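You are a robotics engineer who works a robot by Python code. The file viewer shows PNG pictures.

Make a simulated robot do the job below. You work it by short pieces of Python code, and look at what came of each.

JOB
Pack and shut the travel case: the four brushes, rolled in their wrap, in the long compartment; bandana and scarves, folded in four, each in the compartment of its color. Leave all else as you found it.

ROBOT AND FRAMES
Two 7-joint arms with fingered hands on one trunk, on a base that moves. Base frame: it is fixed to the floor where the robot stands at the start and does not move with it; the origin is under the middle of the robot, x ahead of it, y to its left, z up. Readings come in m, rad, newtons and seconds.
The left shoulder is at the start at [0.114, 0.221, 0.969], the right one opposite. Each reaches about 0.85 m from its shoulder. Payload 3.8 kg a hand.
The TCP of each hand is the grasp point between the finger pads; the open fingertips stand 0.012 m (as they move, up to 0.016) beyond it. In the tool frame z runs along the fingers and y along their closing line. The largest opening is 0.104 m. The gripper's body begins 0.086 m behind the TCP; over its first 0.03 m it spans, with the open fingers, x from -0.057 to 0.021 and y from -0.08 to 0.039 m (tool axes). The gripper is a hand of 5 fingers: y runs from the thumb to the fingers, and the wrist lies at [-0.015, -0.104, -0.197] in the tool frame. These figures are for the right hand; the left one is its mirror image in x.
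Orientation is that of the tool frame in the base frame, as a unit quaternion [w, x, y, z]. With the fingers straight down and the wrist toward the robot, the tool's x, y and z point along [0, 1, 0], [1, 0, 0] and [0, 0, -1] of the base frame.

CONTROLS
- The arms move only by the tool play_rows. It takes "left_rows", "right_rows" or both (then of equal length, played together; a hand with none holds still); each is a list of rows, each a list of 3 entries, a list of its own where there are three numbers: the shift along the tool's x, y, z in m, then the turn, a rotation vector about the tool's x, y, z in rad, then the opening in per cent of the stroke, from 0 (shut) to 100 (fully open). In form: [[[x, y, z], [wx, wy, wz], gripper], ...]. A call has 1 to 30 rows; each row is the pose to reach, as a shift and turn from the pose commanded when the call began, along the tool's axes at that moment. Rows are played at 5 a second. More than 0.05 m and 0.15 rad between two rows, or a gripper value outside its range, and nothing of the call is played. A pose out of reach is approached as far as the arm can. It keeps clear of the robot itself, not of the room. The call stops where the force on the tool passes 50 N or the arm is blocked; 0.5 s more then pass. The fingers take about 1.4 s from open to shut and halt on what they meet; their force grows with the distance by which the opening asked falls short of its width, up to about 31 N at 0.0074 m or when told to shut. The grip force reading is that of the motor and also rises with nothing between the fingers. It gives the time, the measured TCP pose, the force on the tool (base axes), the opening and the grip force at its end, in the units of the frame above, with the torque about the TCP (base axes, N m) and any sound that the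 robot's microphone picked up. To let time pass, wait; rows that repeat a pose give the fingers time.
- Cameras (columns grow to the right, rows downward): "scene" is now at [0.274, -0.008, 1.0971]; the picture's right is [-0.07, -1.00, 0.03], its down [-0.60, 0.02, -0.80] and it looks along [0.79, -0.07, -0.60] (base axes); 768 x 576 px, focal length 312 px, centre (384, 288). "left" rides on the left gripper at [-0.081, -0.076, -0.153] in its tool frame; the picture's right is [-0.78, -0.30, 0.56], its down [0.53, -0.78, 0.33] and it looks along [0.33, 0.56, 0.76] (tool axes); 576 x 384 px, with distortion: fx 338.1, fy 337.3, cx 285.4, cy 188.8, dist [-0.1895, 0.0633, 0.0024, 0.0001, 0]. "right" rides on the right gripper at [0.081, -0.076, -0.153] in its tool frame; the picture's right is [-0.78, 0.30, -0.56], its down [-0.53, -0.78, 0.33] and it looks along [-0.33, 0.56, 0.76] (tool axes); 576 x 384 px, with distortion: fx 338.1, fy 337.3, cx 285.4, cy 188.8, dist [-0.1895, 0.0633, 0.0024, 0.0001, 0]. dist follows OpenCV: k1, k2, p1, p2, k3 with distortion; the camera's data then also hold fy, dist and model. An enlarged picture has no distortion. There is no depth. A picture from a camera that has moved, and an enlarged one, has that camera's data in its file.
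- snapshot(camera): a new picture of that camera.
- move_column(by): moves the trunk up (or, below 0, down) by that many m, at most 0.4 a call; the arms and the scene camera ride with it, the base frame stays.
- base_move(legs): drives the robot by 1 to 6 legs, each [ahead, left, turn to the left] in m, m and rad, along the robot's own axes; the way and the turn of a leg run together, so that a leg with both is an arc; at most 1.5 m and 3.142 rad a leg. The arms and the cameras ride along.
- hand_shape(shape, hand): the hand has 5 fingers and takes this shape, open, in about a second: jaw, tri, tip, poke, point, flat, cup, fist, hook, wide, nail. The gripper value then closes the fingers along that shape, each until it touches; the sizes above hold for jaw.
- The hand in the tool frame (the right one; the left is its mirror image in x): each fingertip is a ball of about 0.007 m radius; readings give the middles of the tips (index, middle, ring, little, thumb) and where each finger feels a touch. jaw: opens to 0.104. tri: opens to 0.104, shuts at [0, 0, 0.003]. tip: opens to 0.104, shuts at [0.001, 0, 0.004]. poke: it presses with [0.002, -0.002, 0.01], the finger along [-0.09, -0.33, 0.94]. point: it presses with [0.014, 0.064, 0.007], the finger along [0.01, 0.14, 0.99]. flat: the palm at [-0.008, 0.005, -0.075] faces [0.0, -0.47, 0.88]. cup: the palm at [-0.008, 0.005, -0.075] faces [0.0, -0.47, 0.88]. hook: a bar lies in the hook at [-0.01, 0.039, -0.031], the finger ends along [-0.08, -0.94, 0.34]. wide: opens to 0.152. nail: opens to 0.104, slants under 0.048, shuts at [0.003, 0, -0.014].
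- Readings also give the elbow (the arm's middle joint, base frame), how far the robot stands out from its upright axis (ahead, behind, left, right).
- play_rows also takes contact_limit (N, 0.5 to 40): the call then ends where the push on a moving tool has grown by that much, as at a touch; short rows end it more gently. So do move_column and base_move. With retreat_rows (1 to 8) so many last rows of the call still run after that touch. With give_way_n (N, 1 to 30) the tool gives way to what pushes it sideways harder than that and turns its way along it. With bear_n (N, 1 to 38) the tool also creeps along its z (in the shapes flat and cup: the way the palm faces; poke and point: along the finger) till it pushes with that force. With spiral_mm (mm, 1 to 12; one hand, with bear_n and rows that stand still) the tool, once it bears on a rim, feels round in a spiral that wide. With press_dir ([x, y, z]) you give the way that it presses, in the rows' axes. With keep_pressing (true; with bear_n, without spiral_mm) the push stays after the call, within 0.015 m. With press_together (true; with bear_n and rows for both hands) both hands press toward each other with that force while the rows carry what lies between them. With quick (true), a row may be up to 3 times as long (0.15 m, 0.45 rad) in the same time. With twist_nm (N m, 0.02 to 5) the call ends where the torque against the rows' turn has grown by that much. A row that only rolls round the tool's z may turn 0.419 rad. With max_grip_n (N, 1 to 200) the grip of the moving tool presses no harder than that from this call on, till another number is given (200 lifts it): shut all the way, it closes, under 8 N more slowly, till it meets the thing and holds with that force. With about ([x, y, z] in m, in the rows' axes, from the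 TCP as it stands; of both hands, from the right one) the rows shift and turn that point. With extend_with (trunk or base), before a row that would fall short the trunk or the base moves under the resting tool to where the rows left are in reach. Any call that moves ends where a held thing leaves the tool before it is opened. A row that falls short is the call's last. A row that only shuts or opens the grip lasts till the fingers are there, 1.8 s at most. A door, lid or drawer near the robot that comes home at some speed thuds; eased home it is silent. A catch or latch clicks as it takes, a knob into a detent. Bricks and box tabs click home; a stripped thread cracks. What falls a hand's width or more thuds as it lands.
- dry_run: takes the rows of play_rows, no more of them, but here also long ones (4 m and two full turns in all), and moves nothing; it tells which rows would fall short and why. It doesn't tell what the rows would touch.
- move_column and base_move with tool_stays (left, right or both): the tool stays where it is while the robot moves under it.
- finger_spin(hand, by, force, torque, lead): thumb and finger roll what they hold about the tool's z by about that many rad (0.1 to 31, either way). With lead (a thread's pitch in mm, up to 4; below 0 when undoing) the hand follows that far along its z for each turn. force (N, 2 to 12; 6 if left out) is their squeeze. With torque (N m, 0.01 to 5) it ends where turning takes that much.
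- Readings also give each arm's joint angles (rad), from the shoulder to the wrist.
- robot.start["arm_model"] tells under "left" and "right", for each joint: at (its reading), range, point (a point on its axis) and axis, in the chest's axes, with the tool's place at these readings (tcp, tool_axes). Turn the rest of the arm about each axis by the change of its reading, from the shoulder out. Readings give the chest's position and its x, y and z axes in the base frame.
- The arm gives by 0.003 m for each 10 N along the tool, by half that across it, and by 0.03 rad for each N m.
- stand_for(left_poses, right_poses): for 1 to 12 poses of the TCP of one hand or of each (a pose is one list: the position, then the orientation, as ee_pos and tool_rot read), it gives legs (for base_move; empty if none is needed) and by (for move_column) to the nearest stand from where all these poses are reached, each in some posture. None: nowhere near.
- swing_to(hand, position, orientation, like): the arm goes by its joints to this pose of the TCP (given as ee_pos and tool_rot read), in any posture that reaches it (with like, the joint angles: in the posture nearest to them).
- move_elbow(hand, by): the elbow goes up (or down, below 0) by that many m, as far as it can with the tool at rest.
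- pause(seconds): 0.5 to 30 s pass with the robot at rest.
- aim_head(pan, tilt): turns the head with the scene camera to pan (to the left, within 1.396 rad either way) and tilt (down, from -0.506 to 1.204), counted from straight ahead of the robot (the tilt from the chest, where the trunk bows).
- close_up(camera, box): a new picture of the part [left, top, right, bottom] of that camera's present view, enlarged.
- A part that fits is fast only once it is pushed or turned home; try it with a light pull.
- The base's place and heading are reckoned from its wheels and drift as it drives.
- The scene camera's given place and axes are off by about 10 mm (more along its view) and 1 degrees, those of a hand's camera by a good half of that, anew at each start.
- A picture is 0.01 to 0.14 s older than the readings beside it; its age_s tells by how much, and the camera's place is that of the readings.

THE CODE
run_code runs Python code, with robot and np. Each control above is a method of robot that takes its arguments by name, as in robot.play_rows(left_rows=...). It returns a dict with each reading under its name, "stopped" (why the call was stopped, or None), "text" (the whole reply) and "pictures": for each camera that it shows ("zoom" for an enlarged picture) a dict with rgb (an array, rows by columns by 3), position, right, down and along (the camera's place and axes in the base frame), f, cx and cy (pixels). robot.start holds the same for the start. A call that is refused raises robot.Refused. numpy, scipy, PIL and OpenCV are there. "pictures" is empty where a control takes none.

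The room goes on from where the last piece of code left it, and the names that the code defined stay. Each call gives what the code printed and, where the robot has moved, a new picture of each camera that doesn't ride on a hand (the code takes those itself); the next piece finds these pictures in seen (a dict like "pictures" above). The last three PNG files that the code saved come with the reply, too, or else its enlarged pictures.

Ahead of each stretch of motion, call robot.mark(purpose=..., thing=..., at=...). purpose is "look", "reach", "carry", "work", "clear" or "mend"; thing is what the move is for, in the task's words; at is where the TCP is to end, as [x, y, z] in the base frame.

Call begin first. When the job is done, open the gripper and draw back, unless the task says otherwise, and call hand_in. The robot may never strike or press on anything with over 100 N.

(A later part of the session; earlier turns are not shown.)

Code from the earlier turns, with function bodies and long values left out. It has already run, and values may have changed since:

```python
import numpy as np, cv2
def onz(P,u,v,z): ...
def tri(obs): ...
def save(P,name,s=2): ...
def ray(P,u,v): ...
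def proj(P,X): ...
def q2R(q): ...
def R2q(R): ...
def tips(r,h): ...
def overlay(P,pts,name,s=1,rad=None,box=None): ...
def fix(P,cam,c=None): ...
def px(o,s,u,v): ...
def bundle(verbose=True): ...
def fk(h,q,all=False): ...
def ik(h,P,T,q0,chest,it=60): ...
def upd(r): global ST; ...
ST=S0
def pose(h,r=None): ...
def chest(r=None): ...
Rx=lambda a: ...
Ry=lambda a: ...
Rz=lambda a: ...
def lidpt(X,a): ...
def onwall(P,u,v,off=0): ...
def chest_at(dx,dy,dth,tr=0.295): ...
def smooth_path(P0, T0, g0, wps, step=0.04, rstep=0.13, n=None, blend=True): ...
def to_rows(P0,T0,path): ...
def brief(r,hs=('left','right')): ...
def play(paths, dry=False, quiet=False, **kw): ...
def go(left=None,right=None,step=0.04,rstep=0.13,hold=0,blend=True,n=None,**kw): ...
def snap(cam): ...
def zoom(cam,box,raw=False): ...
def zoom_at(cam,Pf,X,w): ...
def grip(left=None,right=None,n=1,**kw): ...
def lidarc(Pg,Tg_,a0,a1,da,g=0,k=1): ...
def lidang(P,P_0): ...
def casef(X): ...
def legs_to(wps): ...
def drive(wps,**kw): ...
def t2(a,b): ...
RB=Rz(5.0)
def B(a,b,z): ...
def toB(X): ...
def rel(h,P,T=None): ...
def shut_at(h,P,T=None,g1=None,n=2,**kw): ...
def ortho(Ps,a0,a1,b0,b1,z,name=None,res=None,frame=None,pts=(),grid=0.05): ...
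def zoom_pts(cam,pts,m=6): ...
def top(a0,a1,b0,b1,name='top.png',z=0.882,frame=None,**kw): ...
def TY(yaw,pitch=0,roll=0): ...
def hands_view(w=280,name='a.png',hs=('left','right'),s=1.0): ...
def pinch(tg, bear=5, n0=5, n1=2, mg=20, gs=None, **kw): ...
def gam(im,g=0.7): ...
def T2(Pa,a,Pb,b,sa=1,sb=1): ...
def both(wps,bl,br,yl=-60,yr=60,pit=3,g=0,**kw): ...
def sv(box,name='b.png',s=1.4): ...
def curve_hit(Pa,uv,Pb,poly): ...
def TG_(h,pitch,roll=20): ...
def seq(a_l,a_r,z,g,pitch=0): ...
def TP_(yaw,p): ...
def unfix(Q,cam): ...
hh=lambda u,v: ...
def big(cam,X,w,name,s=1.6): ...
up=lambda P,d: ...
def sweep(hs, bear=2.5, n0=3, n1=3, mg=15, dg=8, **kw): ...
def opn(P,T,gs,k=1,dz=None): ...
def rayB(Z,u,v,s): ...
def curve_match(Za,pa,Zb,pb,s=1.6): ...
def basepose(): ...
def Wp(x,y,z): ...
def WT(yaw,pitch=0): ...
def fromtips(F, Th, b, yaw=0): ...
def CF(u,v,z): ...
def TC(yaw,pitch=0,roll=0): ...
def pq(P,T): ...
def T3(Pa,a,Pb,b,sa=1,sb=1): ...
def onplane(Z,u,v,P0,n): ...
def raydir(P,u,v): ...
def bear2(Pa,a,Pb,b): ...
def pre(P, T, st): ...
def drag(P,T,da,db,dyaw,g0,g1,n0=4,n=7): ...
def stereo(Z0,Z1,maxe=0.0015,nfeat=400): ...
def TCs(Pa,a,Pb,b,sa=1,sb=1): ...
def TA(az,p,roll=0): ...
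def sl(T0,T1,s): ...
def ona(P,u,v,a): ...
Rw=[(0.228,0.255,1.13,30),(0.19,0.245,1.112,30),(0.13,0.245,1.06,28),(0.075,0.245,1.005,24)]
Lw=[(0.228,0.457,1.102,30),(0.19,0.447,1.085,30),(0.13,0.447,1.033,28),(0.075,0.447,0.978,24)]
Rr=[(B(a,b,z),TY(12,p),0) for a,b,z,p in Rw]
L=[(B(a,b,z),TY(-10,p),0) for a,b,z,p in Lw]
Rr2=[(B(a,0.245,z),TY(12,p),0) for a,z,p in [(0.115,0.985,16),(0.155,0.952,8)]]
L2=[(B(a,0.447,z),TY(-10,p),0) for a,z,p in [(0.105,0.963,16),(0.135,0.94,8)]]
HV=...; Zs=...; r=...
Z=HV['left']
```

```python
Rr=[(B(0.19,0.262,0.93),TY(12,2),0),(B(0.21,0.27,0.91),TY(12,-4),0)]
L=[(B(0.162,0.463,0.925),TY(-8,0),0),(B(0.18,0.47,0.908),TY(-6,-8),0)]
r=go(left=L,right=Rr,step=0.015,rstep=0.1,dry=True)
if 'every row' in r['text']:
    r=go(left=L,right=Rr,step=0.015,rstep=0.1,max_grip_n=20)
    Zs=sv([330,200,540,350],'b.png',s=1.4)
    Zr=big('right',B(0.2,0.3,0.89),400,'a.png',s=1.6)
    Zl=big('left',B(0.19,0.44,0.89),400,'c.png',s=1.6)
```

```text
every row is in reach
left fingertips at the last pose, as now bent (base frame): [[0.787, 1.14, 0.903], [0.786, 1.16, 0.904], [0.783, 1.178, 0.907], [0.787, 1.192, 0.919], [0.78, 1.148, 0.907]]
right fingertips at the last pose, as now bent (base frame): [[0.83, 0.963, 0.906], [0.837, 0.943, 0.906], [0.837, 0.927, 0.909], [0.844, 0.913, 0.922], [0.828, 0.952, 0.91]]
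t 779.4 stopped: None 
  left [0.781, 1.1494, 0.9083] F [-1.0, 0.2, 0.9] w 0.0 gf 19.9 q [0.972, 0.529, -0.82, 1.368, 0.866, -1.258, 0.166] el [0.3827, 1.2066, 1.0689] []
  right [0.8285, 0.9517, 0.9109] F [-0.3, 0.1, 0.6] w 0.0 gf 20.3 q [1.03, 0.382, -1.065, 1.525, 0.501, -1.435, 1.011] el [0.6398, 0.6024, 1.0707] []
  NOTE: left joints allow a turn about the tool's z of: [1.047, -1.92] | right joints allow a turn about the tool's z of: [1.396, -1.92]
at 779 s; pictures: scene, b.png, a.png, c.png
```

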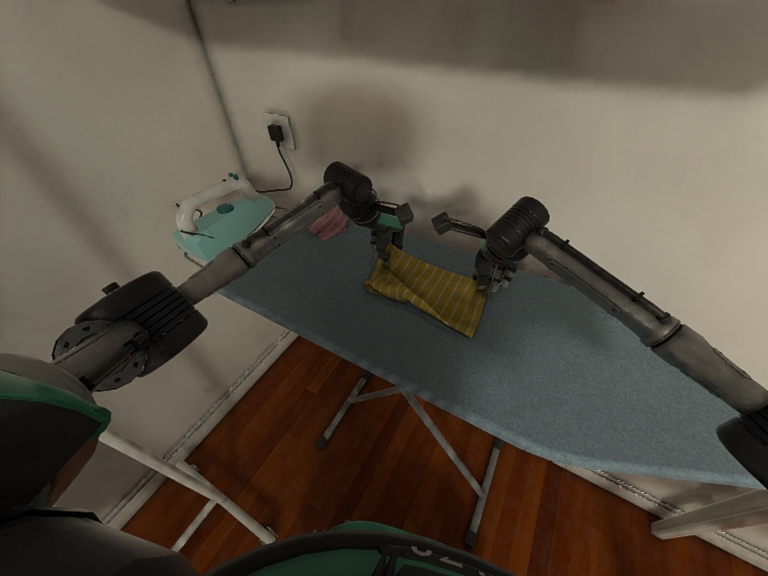

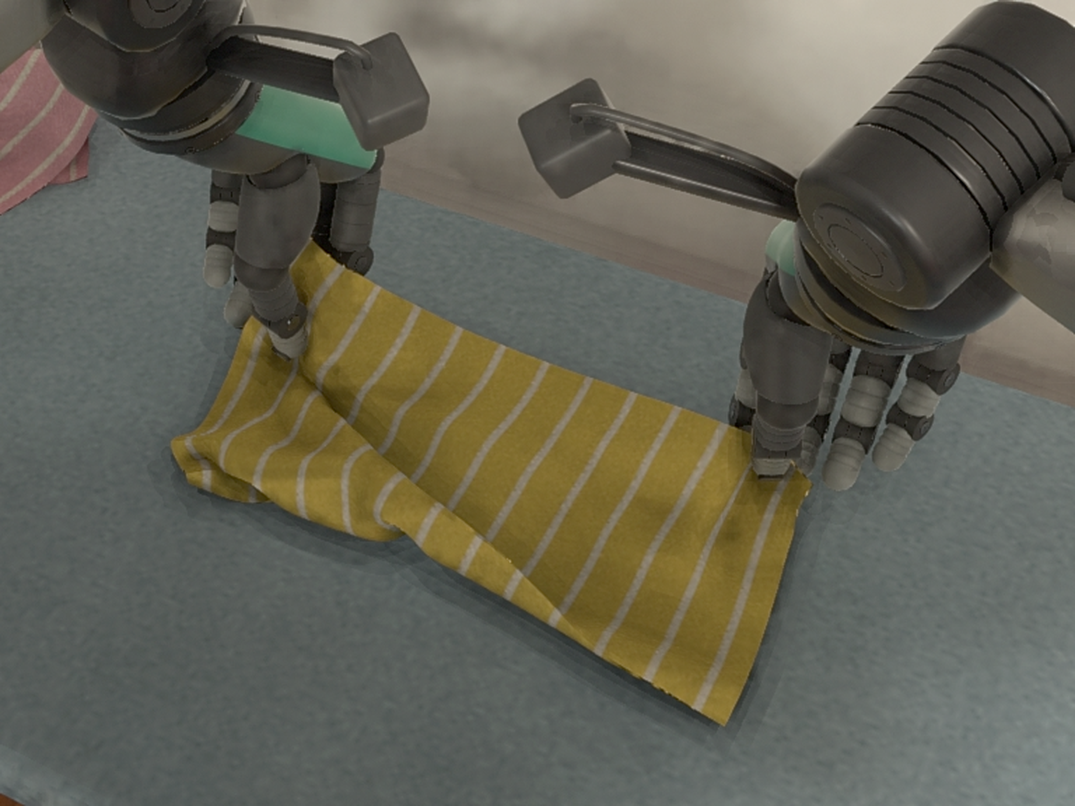

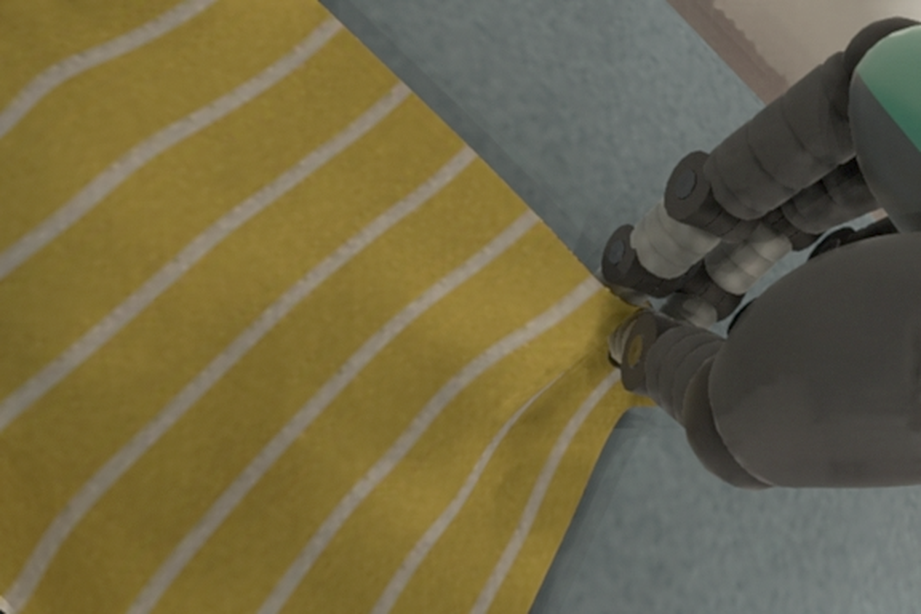

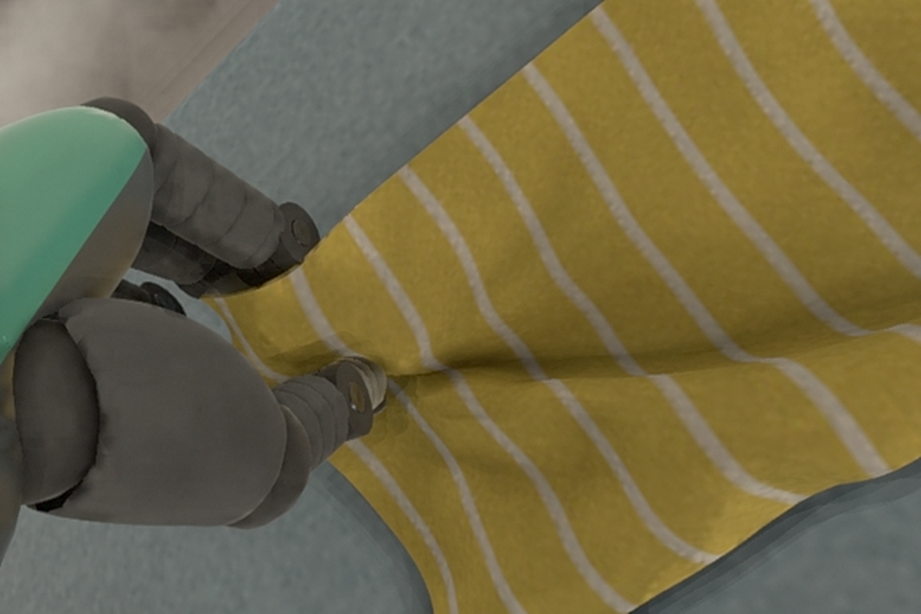

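```python
TRr=TY(12,-6);TLl=TY(-6,-10)
r=go(left=[(B(0.178,0.468,0.899),TLl,0)],right=[(B(0.213,0.268,0.899),TRr,0)],step=0.01,max_grip_n=20)
robot.mark(purpose='clear',thing='yellow scarf',at=[float(v) for v in B(0.2,0.5,1.0)])
PL,_=pose('left');PR,_=pose('right')
N=14
pl=[(PL,TLl,10),(PL,TLl,20)]+smooth_path(PL,TLl,20,[(B(0.19,0.47,0.912),TLl,26),(B(0.225,0.475,0.922),TLl,28),(B(0.225,0.49,0.96),TY(-4,0),32),(B(0.17,0.52,1.0),TY(0,10),34)],0.015,0.1,N)
pr=[(PR,TRr,10),(PR,TRr,20)]+smooth_path(PR,TRr,20,[(B(0.222,0.268,0.912),TRr,26),(B(0.24,0.265,0.925),TRr,28),(B(0.24,0.25,0.96),TY(20,0),40),(B(0.22,0.2,1.0),TY(40,0),55)],0.015,0.1,N)
r=play({'left':pl,'right':pr},dry=True)
if 'every row' in r['text']:
    r=play({'left':pl,'right':pr})
    top(0.0,0.32,0.18,0.58,name='top.png',z=0.885)
    Zs=sv([340,220,520,350],'b.png',s=1.4)
    HV=hands_view(w=560,name='a.png')
```

```text
t 780.3 stopped: None 
  left [0.7799, 1.148, 0.9002] F [0.3, 0.0, -0.1] w 0.0 gf 19.8 q [0.979, 0.508, -0.831, 1.332, 0.866, -1.274, 0.166] el [0.3845, 1.2001, 1.0734] []
  right [0.8313, 0.9537, 0.8992] F [-0.1, 0.3, -0.4] w 0.0 gf 19.8 q [1.021, 0.37, -1.056, 1.47, 0.527, -1.407, 0.984] el [0.6392, 0.6036, 1.0683] []
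  NOTE: left joints allow a turn about the tool's z of: [1.047, -1.745] | right joints allow a turn about the tool's z of: [1.396, -1.745]
every row is in reach
left fingertips at the last pose, as now bent (base frame): [[0.776, 1.19, 0.996], [0.772, 1.209, 0.996], [0.766, 1.227, 0.999], [0.764, 1.241, 1.011], [0.766, 1.197, 0.998]]
right fingertips at the last pose, as now bent (base frame): [[0.843, 0.894, 0.995], [0.858, 0.88, 0.995], [0.866, 0.865, 0.999], [0.878, 0.856, 1.012], [0.846, 0.883, 0.999]]
t 784.5 stopped: None 
  left [0.7681, 1.1991, 0.9987] F [-0.6, 0.4, 0.2] w 0.0333 gf 0.1 q [0.873, 0.778, -0.674, 1.709, 0.813, -1.119, 0.33] el [0.3163, 1.2478, 1.0802] []
  right [0.8471, 0.8829, 0.9979] F [-0.7, -0.7, 1.1] w 0.0553 gf 0.0 q [1.08, 0.693, -0.916, 1.733, 0.913, -1.297, 0.421] el [0.6446, 0.5141, 1.106] []
  NOTE: left joints allow a turn about the tool's z of: [1.92, -1.571] | right joints allow a turn about the tool's z of: [2.618, -1.92]
at 785 s; pictures: scene, top.png, b.png, a.png
```

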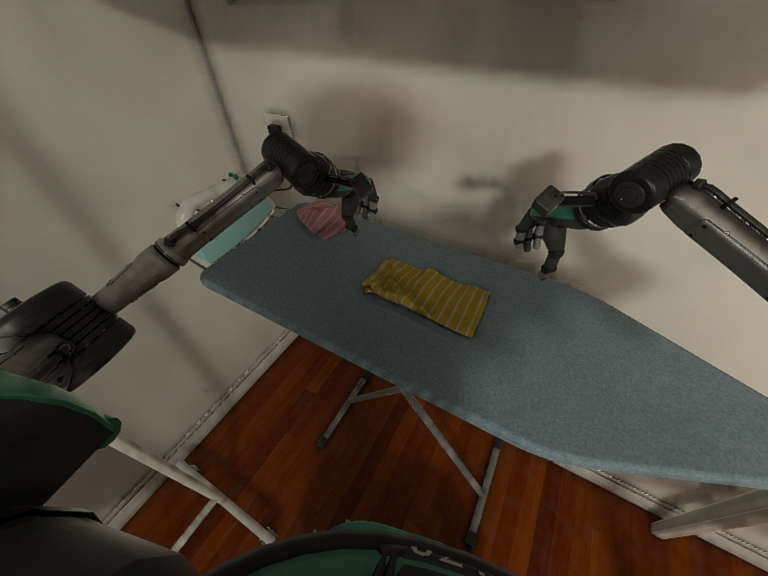

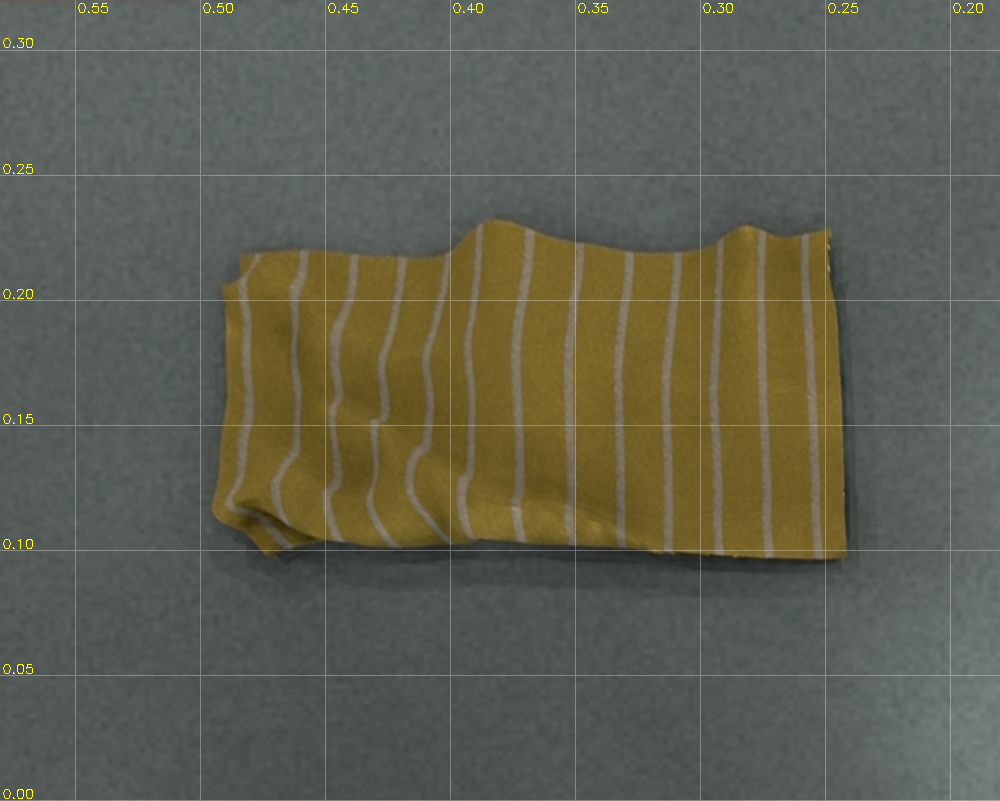

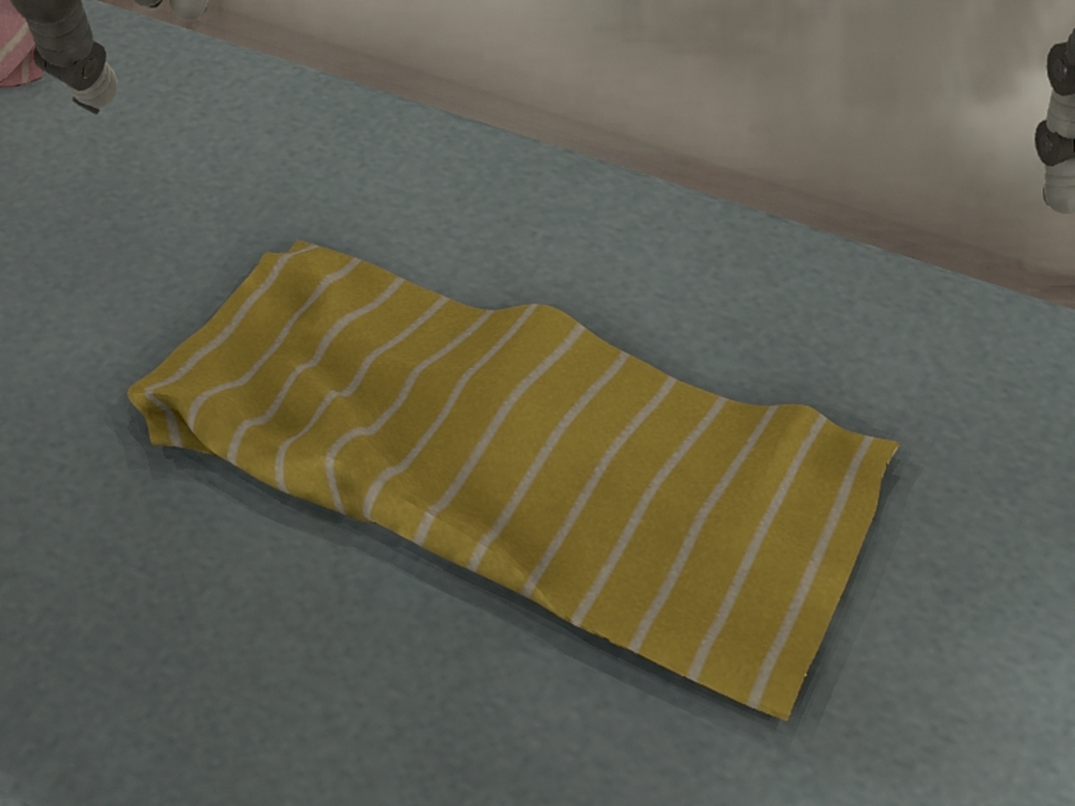

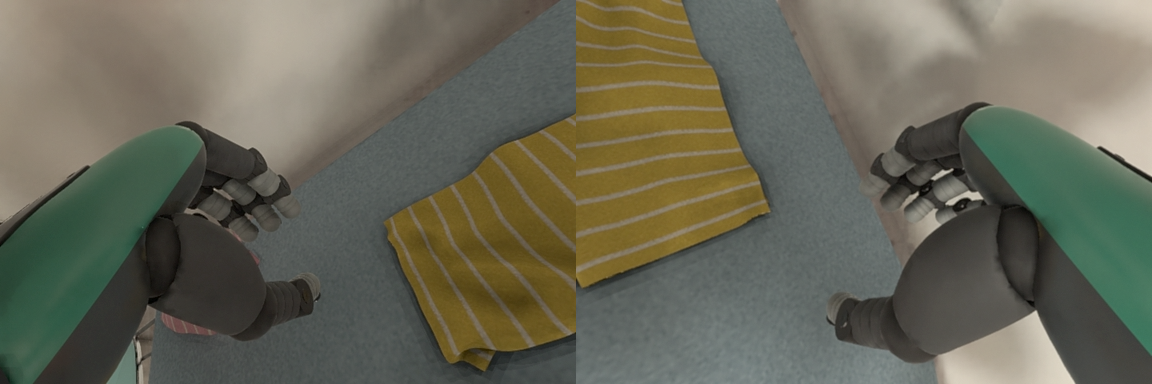

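```python
robot.mark(purpose='reach',thing='yellow scarf',at=[float(v) for v in B(0.113,0.364,0.893)])
L=[(B(0.11,0.39,0.95),TY(0,8),34),(B(0.099,0.364,0.925),TY(0,6),34),(B(0.099,0.364,0.897),TY(0,6),34)]
Rr=[(B(0.2,0.27,1.0),TY(93,0),70)]
r=go(left=L,right=Rr,step=0.025,dry=True)
if 'every row' in r['text']:
    r=go(left=L,right=Rr,step=0.025)
    HV=hands_view(w=380,name='a0.png')
    r=sweep({'left':0.8},bear=2,n0=4)
    r=grip(left=0,n=1,max_grip_n=15)
    HV=hands_view(w=380,name='a.png')
```

```text
every row is in reach
left fingertips at the last pose, as now bent (base frame): [[0.735, 1.033, 0.896], [0.733, 1.05, 0.895], [0.732, 1.067, 0.899], [0.731, 1.082, 0.912], [0.685, 1.036, 0.891]]
right fingertips at the last pose, as now bent (base frame): [[0.807, 0.988, 0.998], [0.824, 0.99, 0.998], [0.84, 0.994, 1.002], [0.855, 0.998, 1.014], [0.824, 0.919, 0.999]]
t 787.0 stopped: None 
  left [0.7092, 1.0367, 0.8974] F [0.2, 0.1, 0.7] w 0.0334 gf 0.1 q [0.649, 0.654, -0.887, 2.002, 0.382, -1.225, 0.733] el [0.3043, 1.2075, 1.0239] []
  right [0.8159, 0.9528, 1.0026] F [-0.1, -0.1, 0.1] w 0.0714 gf 0.1 q [1.194, 0.435, -0.906, 1.314, 1.431, -1.36, -0.656] el [0.662, 0.5964, 1.1187] []
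  NOTE: left joints allow a turn about the tool's z of: [2.967, -1.222] | right joints allow a turn about the tool's z of: [3.142, -0.873]
t 790.0 stopped: None 
  left [0.724, 1.0367, 0.8944] F [-1.4, -1.4, 3.5] w 0.0 gf 15.1 q [0.672, 0.618, -0.892, 1.939, 0.384, -1.208, 0.712] el [0.3166, 1.2013, 1.0254] [('left_touch', [None, None, None, None, [-0.0026, -0.0135, 0.013]])]
  NOTE: left joints allow a turn about the tool's z of: [2.967, -1.571]
t 790.6 stopped: None 
  left [0.7236, 1.0373, 0.8939] F [-0.7, -0.3, 3.2] w 0.0 gf 15.4 q [0.672, 0.616, -0.892, 1.937, 0.384, -1.206, 0.712] el [0.317, 1.2017, 1.0234] [('left_touch', [None, None, None, None, [-0.0025, -0.0107, 0.0127]])]
  NOTE: left joints allow a turn about the tool's z of: [2.967, -1.571]
at 791 s; pictures: scene, a0.png, a.png
```

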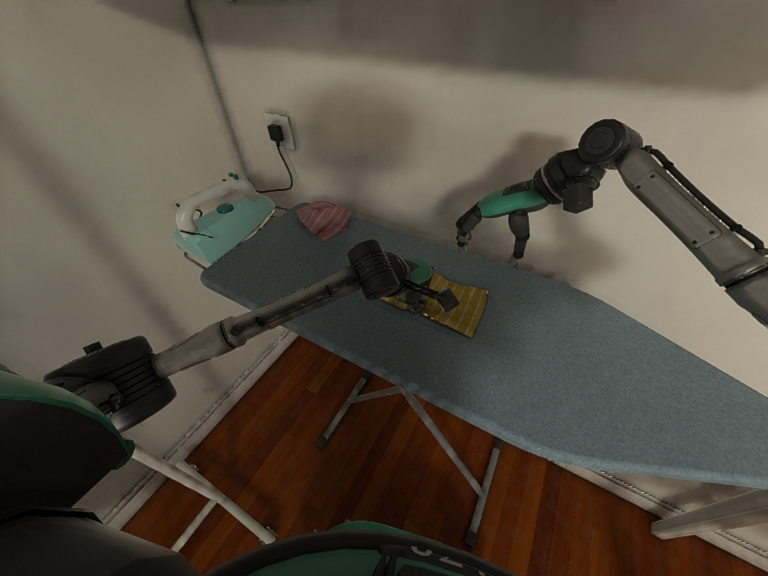

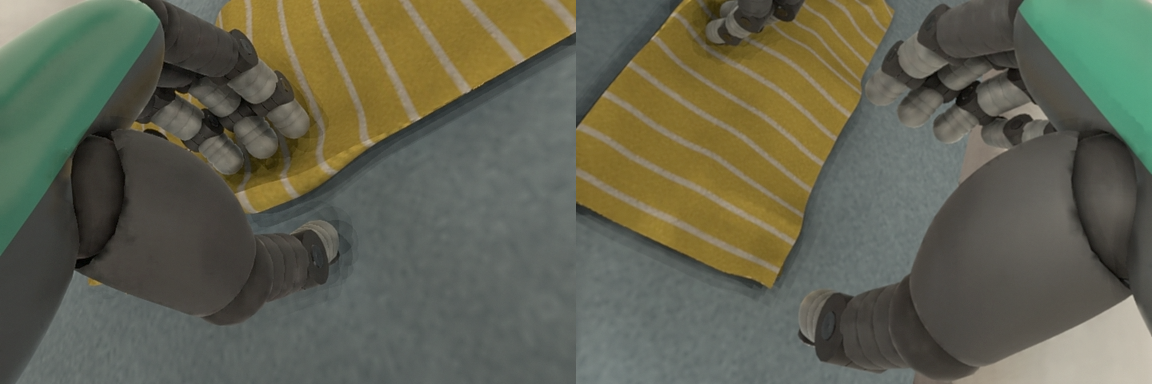

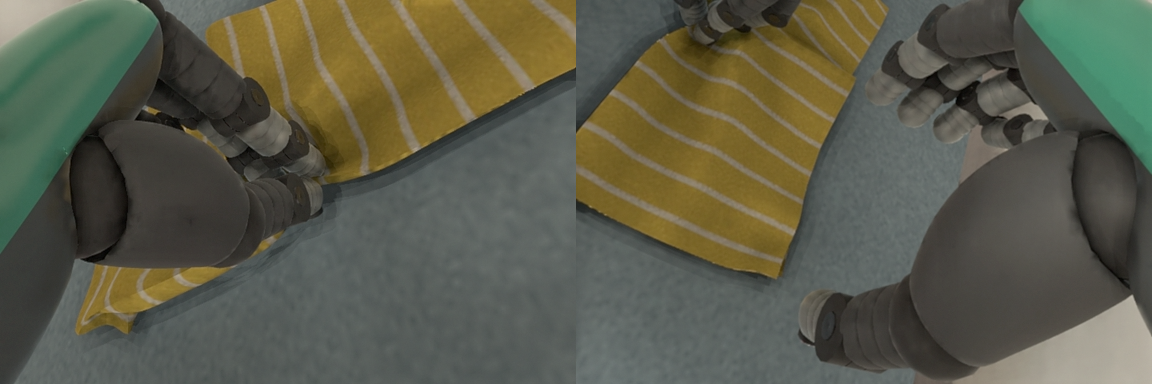

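```python
Zl=big('left',pose('left')[0],170,'a.png',s=1.6)
Zr=big('right',pose('left')[0],200,'b.png',s=1.6)
print([toB(t) for t in tips(ST,'left')])
```

```text
[array([0.1175, 0.357 , 0.8894]), array([0.1158, 0.3741, 0.8903]), array([0.1117, 0.3902, 0.8943]), array([0.112 , 0.4058, 0.9063]), array([0.1058, 0.3627, 0.8888])]
at 791 s; pictures: a.png, b.png
```

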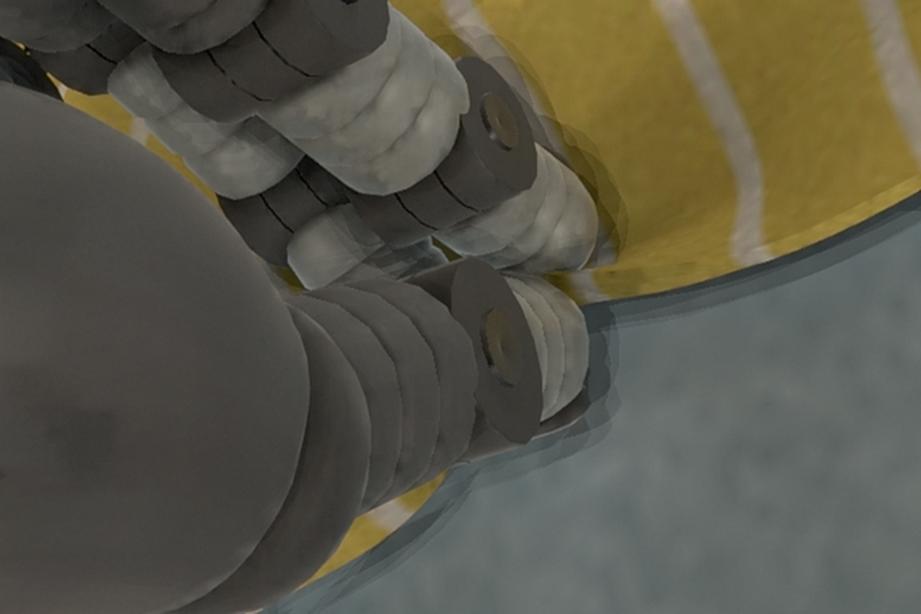

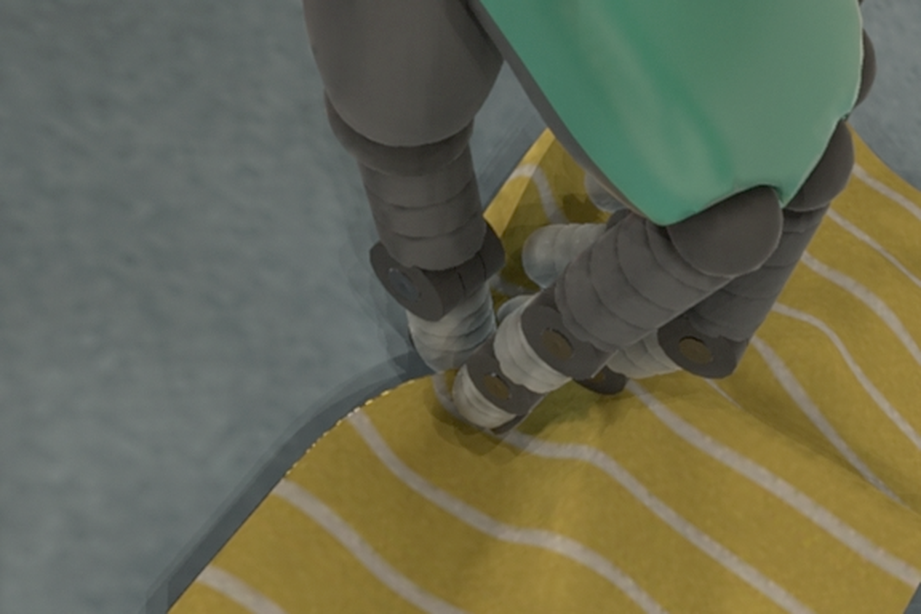

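```python
robot.mark(purpose='mend',thing='yellow scarf',at=[float(v) for v in B(0.13,0.364,0.893)])
Tp=TY(0,-1)
L=[(B(0.111,0.363,0.915),TY(0,3),4),(B(0.114,0.364,0.918),Tp,38),(B(0.116,0.364,0.898),Tp,38)]
r=go(left=L,step=0.01,blend=False)
r=grip(left=38,n=1)
HV=hands_view(w=380,name='a0.png')
r=sweep({'left':0.9},bear=2.5,n0=4)
r=grip(left=0,n=1,max_grip_n=15)
HV=hands_view(w=300,name='a.png')
```

```text
t 792.3 stopped: None 
  left [0.7274, 1.0402, 0.8954] F [0.0, 0.4, 0.9] w 0.0405 gf 0.0 q [0.752, 0.56, -0.883, 1.845, 0.518, -1.319, 0.635] el [0.3423, 1.1937, 1.0305] []
  NOTE: left joints allow a turn about the tool's z of: [2.618, -1.222]
t 792.7 stopped: None 
  left [0.7274, 1.0403, 0.8955] F [-0.3, -0.2, -0.4] w 0.0405 gf 0.1 q [0.752, 0.562, -0.883, 1.845, 0.518, -1.319, 0.635] el [0.3423, 1.1937, 1.0305] []
  NOTE: left joints allow a turn about the tool's z of: [2.618, -1.222]
t 795.8 stopped: None 
  left [0.7455, 1.0396, 0.8926] F [-0.1, -0.1, 2.0] w 0.0 gf 14.6 q [0.782, 0.517, -0.888, 1.765, 0.52, -1.299, 0.609] el [0.3527, 1.1892, 1.0305] []
  NOTE: left joints allow a turn about the tool's z of: [2.269, -1.571]
t 796.1 stopped: None 
  left [0.7452, 1.0391, 0.8929] F [-0.6, -1.5, 2.3] w 0.0 gf 15.0 q [0.782, 0.517, -0.888, 1.765, 0.52, -1.3, 0.609] el [0.3527, 1.1892, 1.0305] []
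  NOTE: left joints allow a turn about the tool's z of: [2.269, -1.571]
at 798 s; pictures: scene, a0.png, a.png
```

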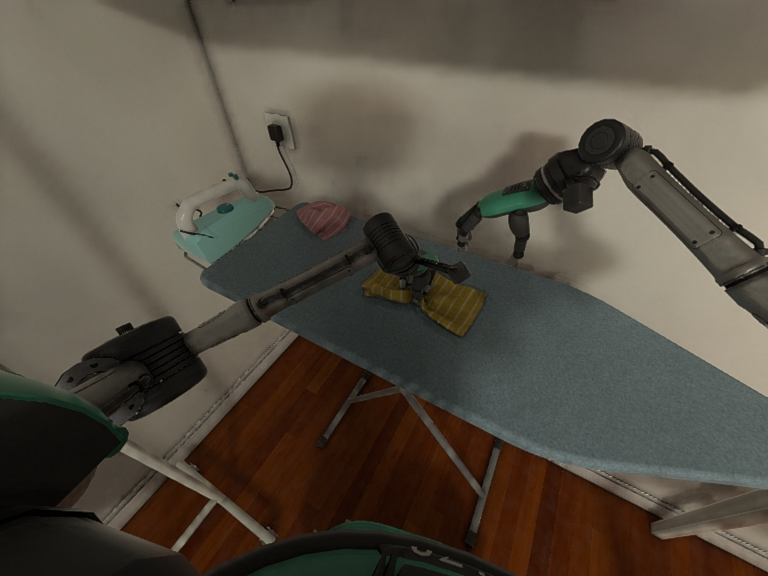

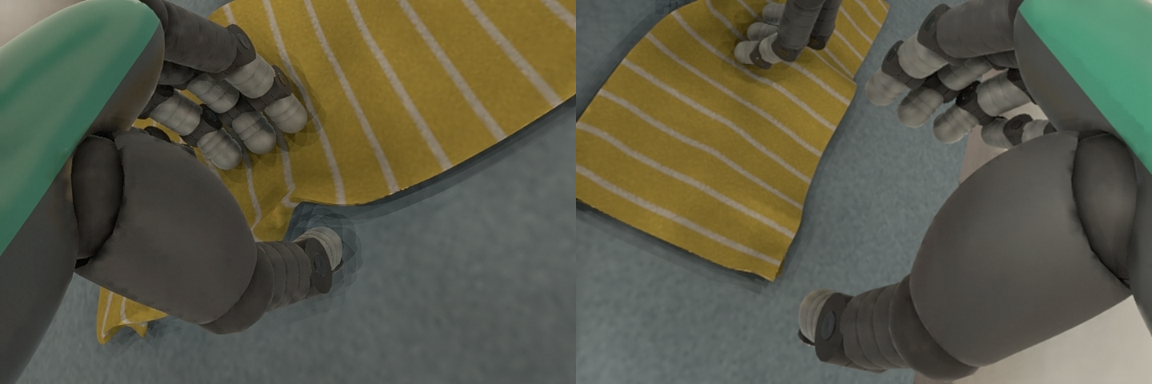

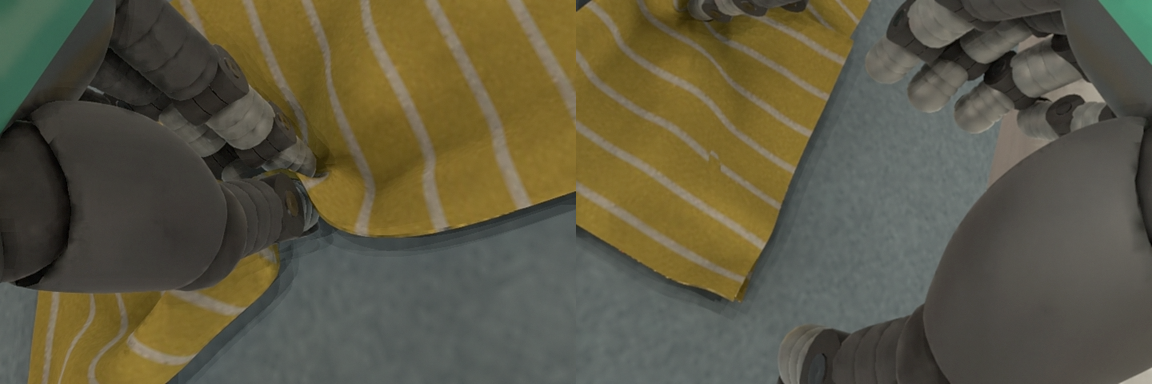

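```python
Zl=big('left',pose('left')[0],150,'a.png',s=1.6)
Zr=big('right',pose('left')[0],200,'b.png',s=1.6)
Zs=sv([350,240,500,345],'c.png',s=1.4)
```

```text
at 804 s; pictures: a.png, b.png, c.png
```

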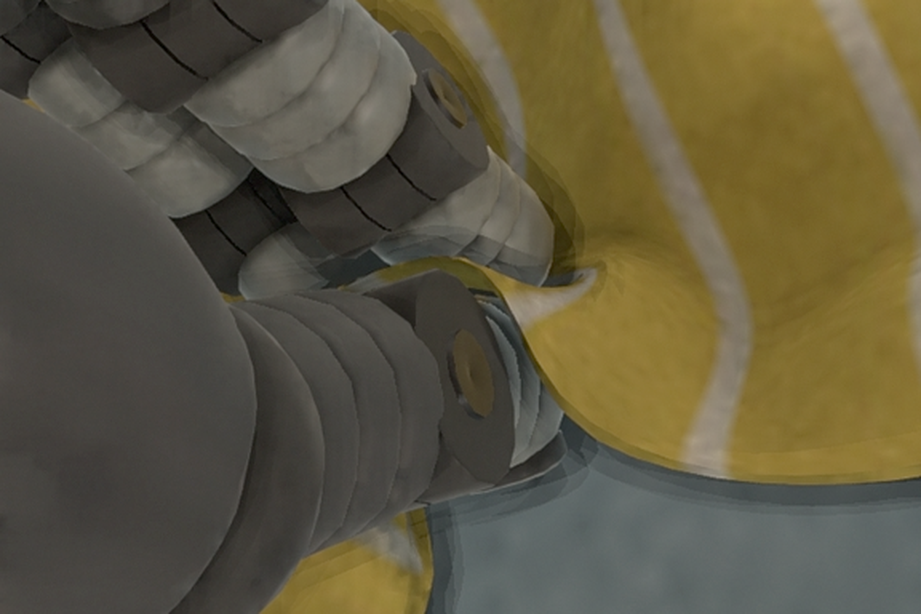

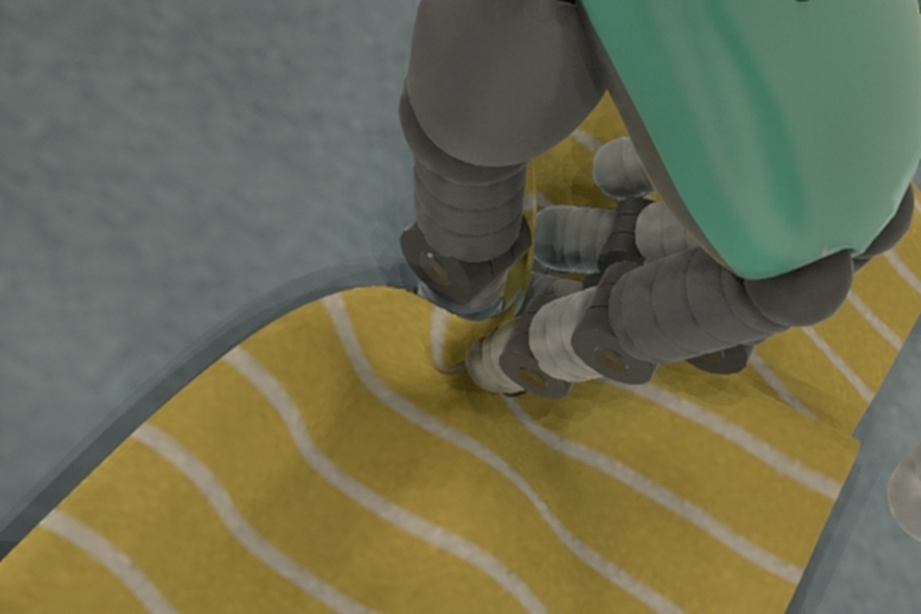

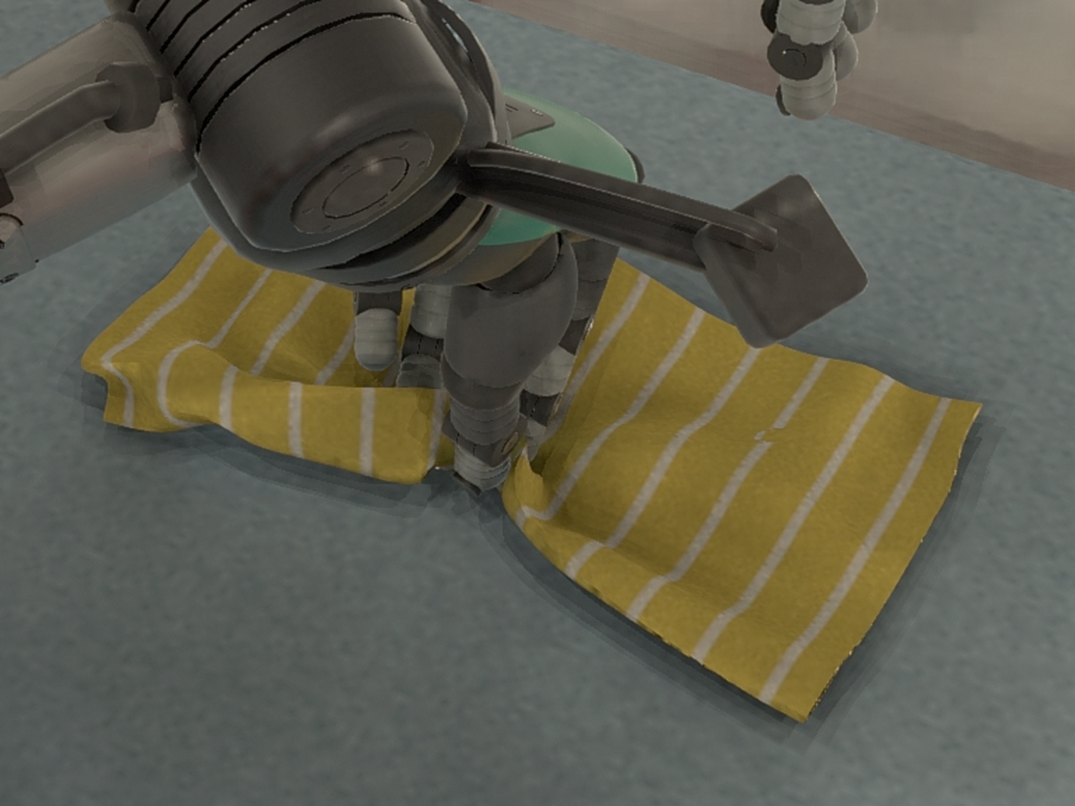

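```python
robot.mark(purpose='work',thing='yellow scarf',at=[float(v) for v in B(0.10,0.36,1.0)])
L=[(B(0.128,0.364,0.925),TY(0,16),0),(B(0.115,0.362,0.965),TY(0,42),0),(B(0.10,0.36,1.0),TY(0,66),0)]
Rr=[(B(0.195,0.31,1.005),TY(92,0),78),(B(0.18,0.362,1.0),TY(92,0),80)]
r=go(left=L,right=Rr,step=0.015,rstep=0.09,dry=True)
if 'every row' in r['text']:
    r=go(left=L,right=Rr,step=0.015,rstep=0.09,max_grip_n=15)
    Zs=sv([350,200,520,340],'b.png',s=1.4)
    Zr0=big('right',B(0.14,0.36,0.955),420,'a.png',s=1.8)
    Zl=big('left',B(0.13,0.36,0.95),400,'c.png',s=1.6)
```

```text
every row is in reach
left fingertips at the last pose, as now bent (base frame): [[0.717, 1.034, 1.002], [0.715, 1.048, 1.0], [0.709, 1.063, 1.0], [0.697, 1.076, 1.007], [0.712, 1.038, 0.991]]
right fingertips at the last pose, as now bent (base frame): [[0.781, 1.086, 0.995], [0.797, 1.088, 0.995], [0.814, 1.091, 0.999], [0.828, 1.094, 1.012], [0.798, 1.0, 0.996]]
t 807.9 stopped: None 
  left [0.7114, 1.0346, 0.9988] F [0.9, 1.2, -0.2] w 0.0 gf 15.3 q [-0.059, 0.482, -0.508, 2.126, -1.389, -0.379, 1.662] el [0.17, 1.114, 0.9542] []
  right [0.7935, 1.0434, 0.9991] F [0.6, 0.1, 0.3] w 0.0819 gf 0.1 q [1.271, 0.195, -0.988, 1.119, 1.36, -1.285, -0.59] el [0.6564, 0.6648, 1.1297] []
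  NOTE: left joints allow a turn about the tool's z of: [1.92, -0.873] | right joints allow a turn about the tool's z of: [2.443, -0.524]
at 808 s; pictures: scene, b.png, a.png, c.png
```

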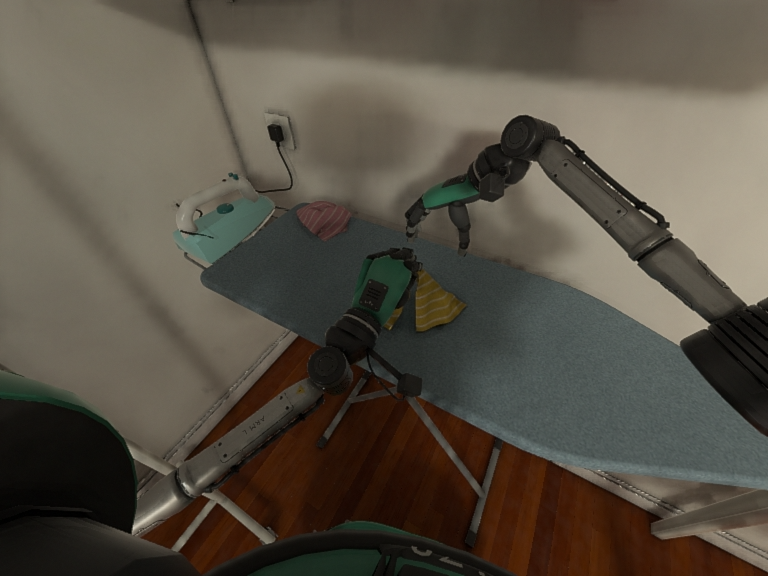

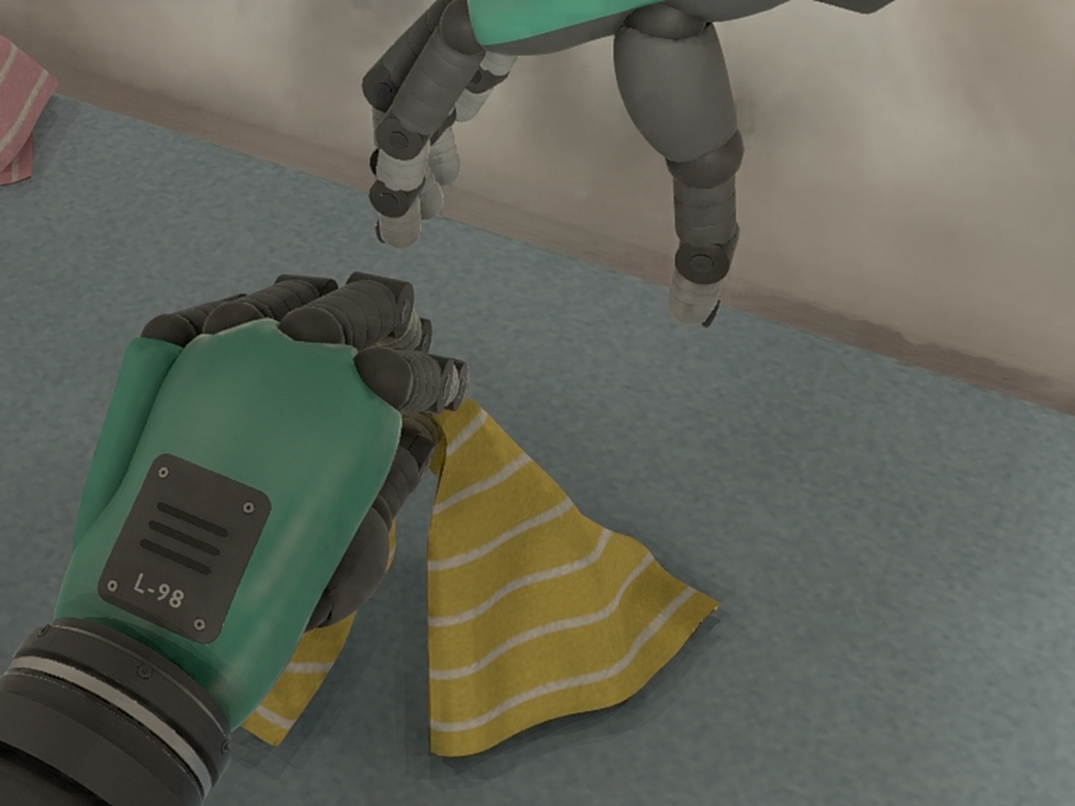

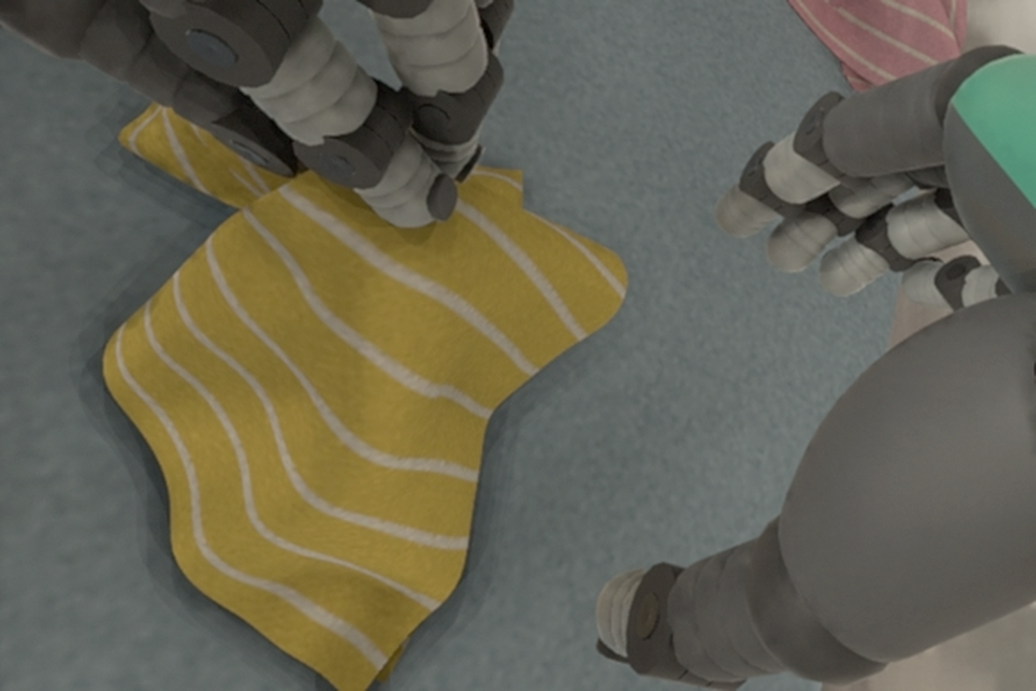

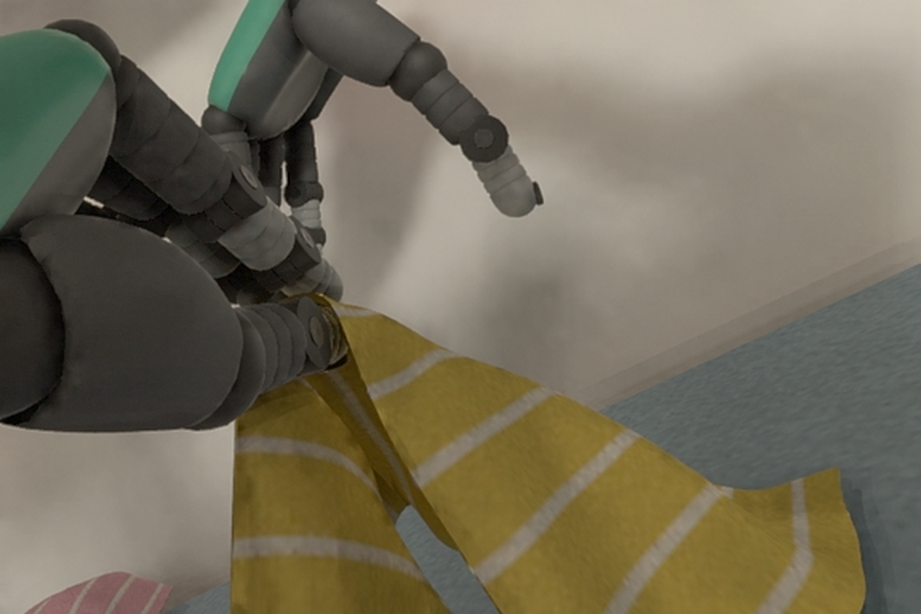

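```python
robot.mark(purpose='reach',thing='yellow scarf',at=[float(v) for v in B(0.13,0.365,0.96)])
Rr=[(B(0.16,0.365,0.982),TY(94,-16),75)]
r=go(right=Rr,step=0.015,rstep=0.1,dry=True)
if 'every row' in r['text']:
    r=go(right=Rr,step=0.015,rstep=0.1)
    Zr1=big('right',B(0.14,0.36,0.955),420,'a.png',s=1.8)
```

```text
every row is in reach
right fingertips at the last pose, as now bent (base frame): [[0.755, 1.09, 0.981], [0.771, 1.093, 0.977], [0.787, 1.097, 0.976], [0.807, 1.099, 0.986], [0.776, 0.995, 0.978]]
t 809.3 stopped: None 
  right [0.7692, 1.0436, 0.9829] F [-0.5, 0.0, 0.2] w 0.0774 gf 0.0 q [1.265, 0.091, -0.922, 0.86, 1.522, -1.408, -0.675] el [0.6447, 0.6943, 1.1302] []
  NOTE: right joints allow a turn about the tool's z of: [2.443, -0.175]
at 809 s; pictures: scene, a.png
```

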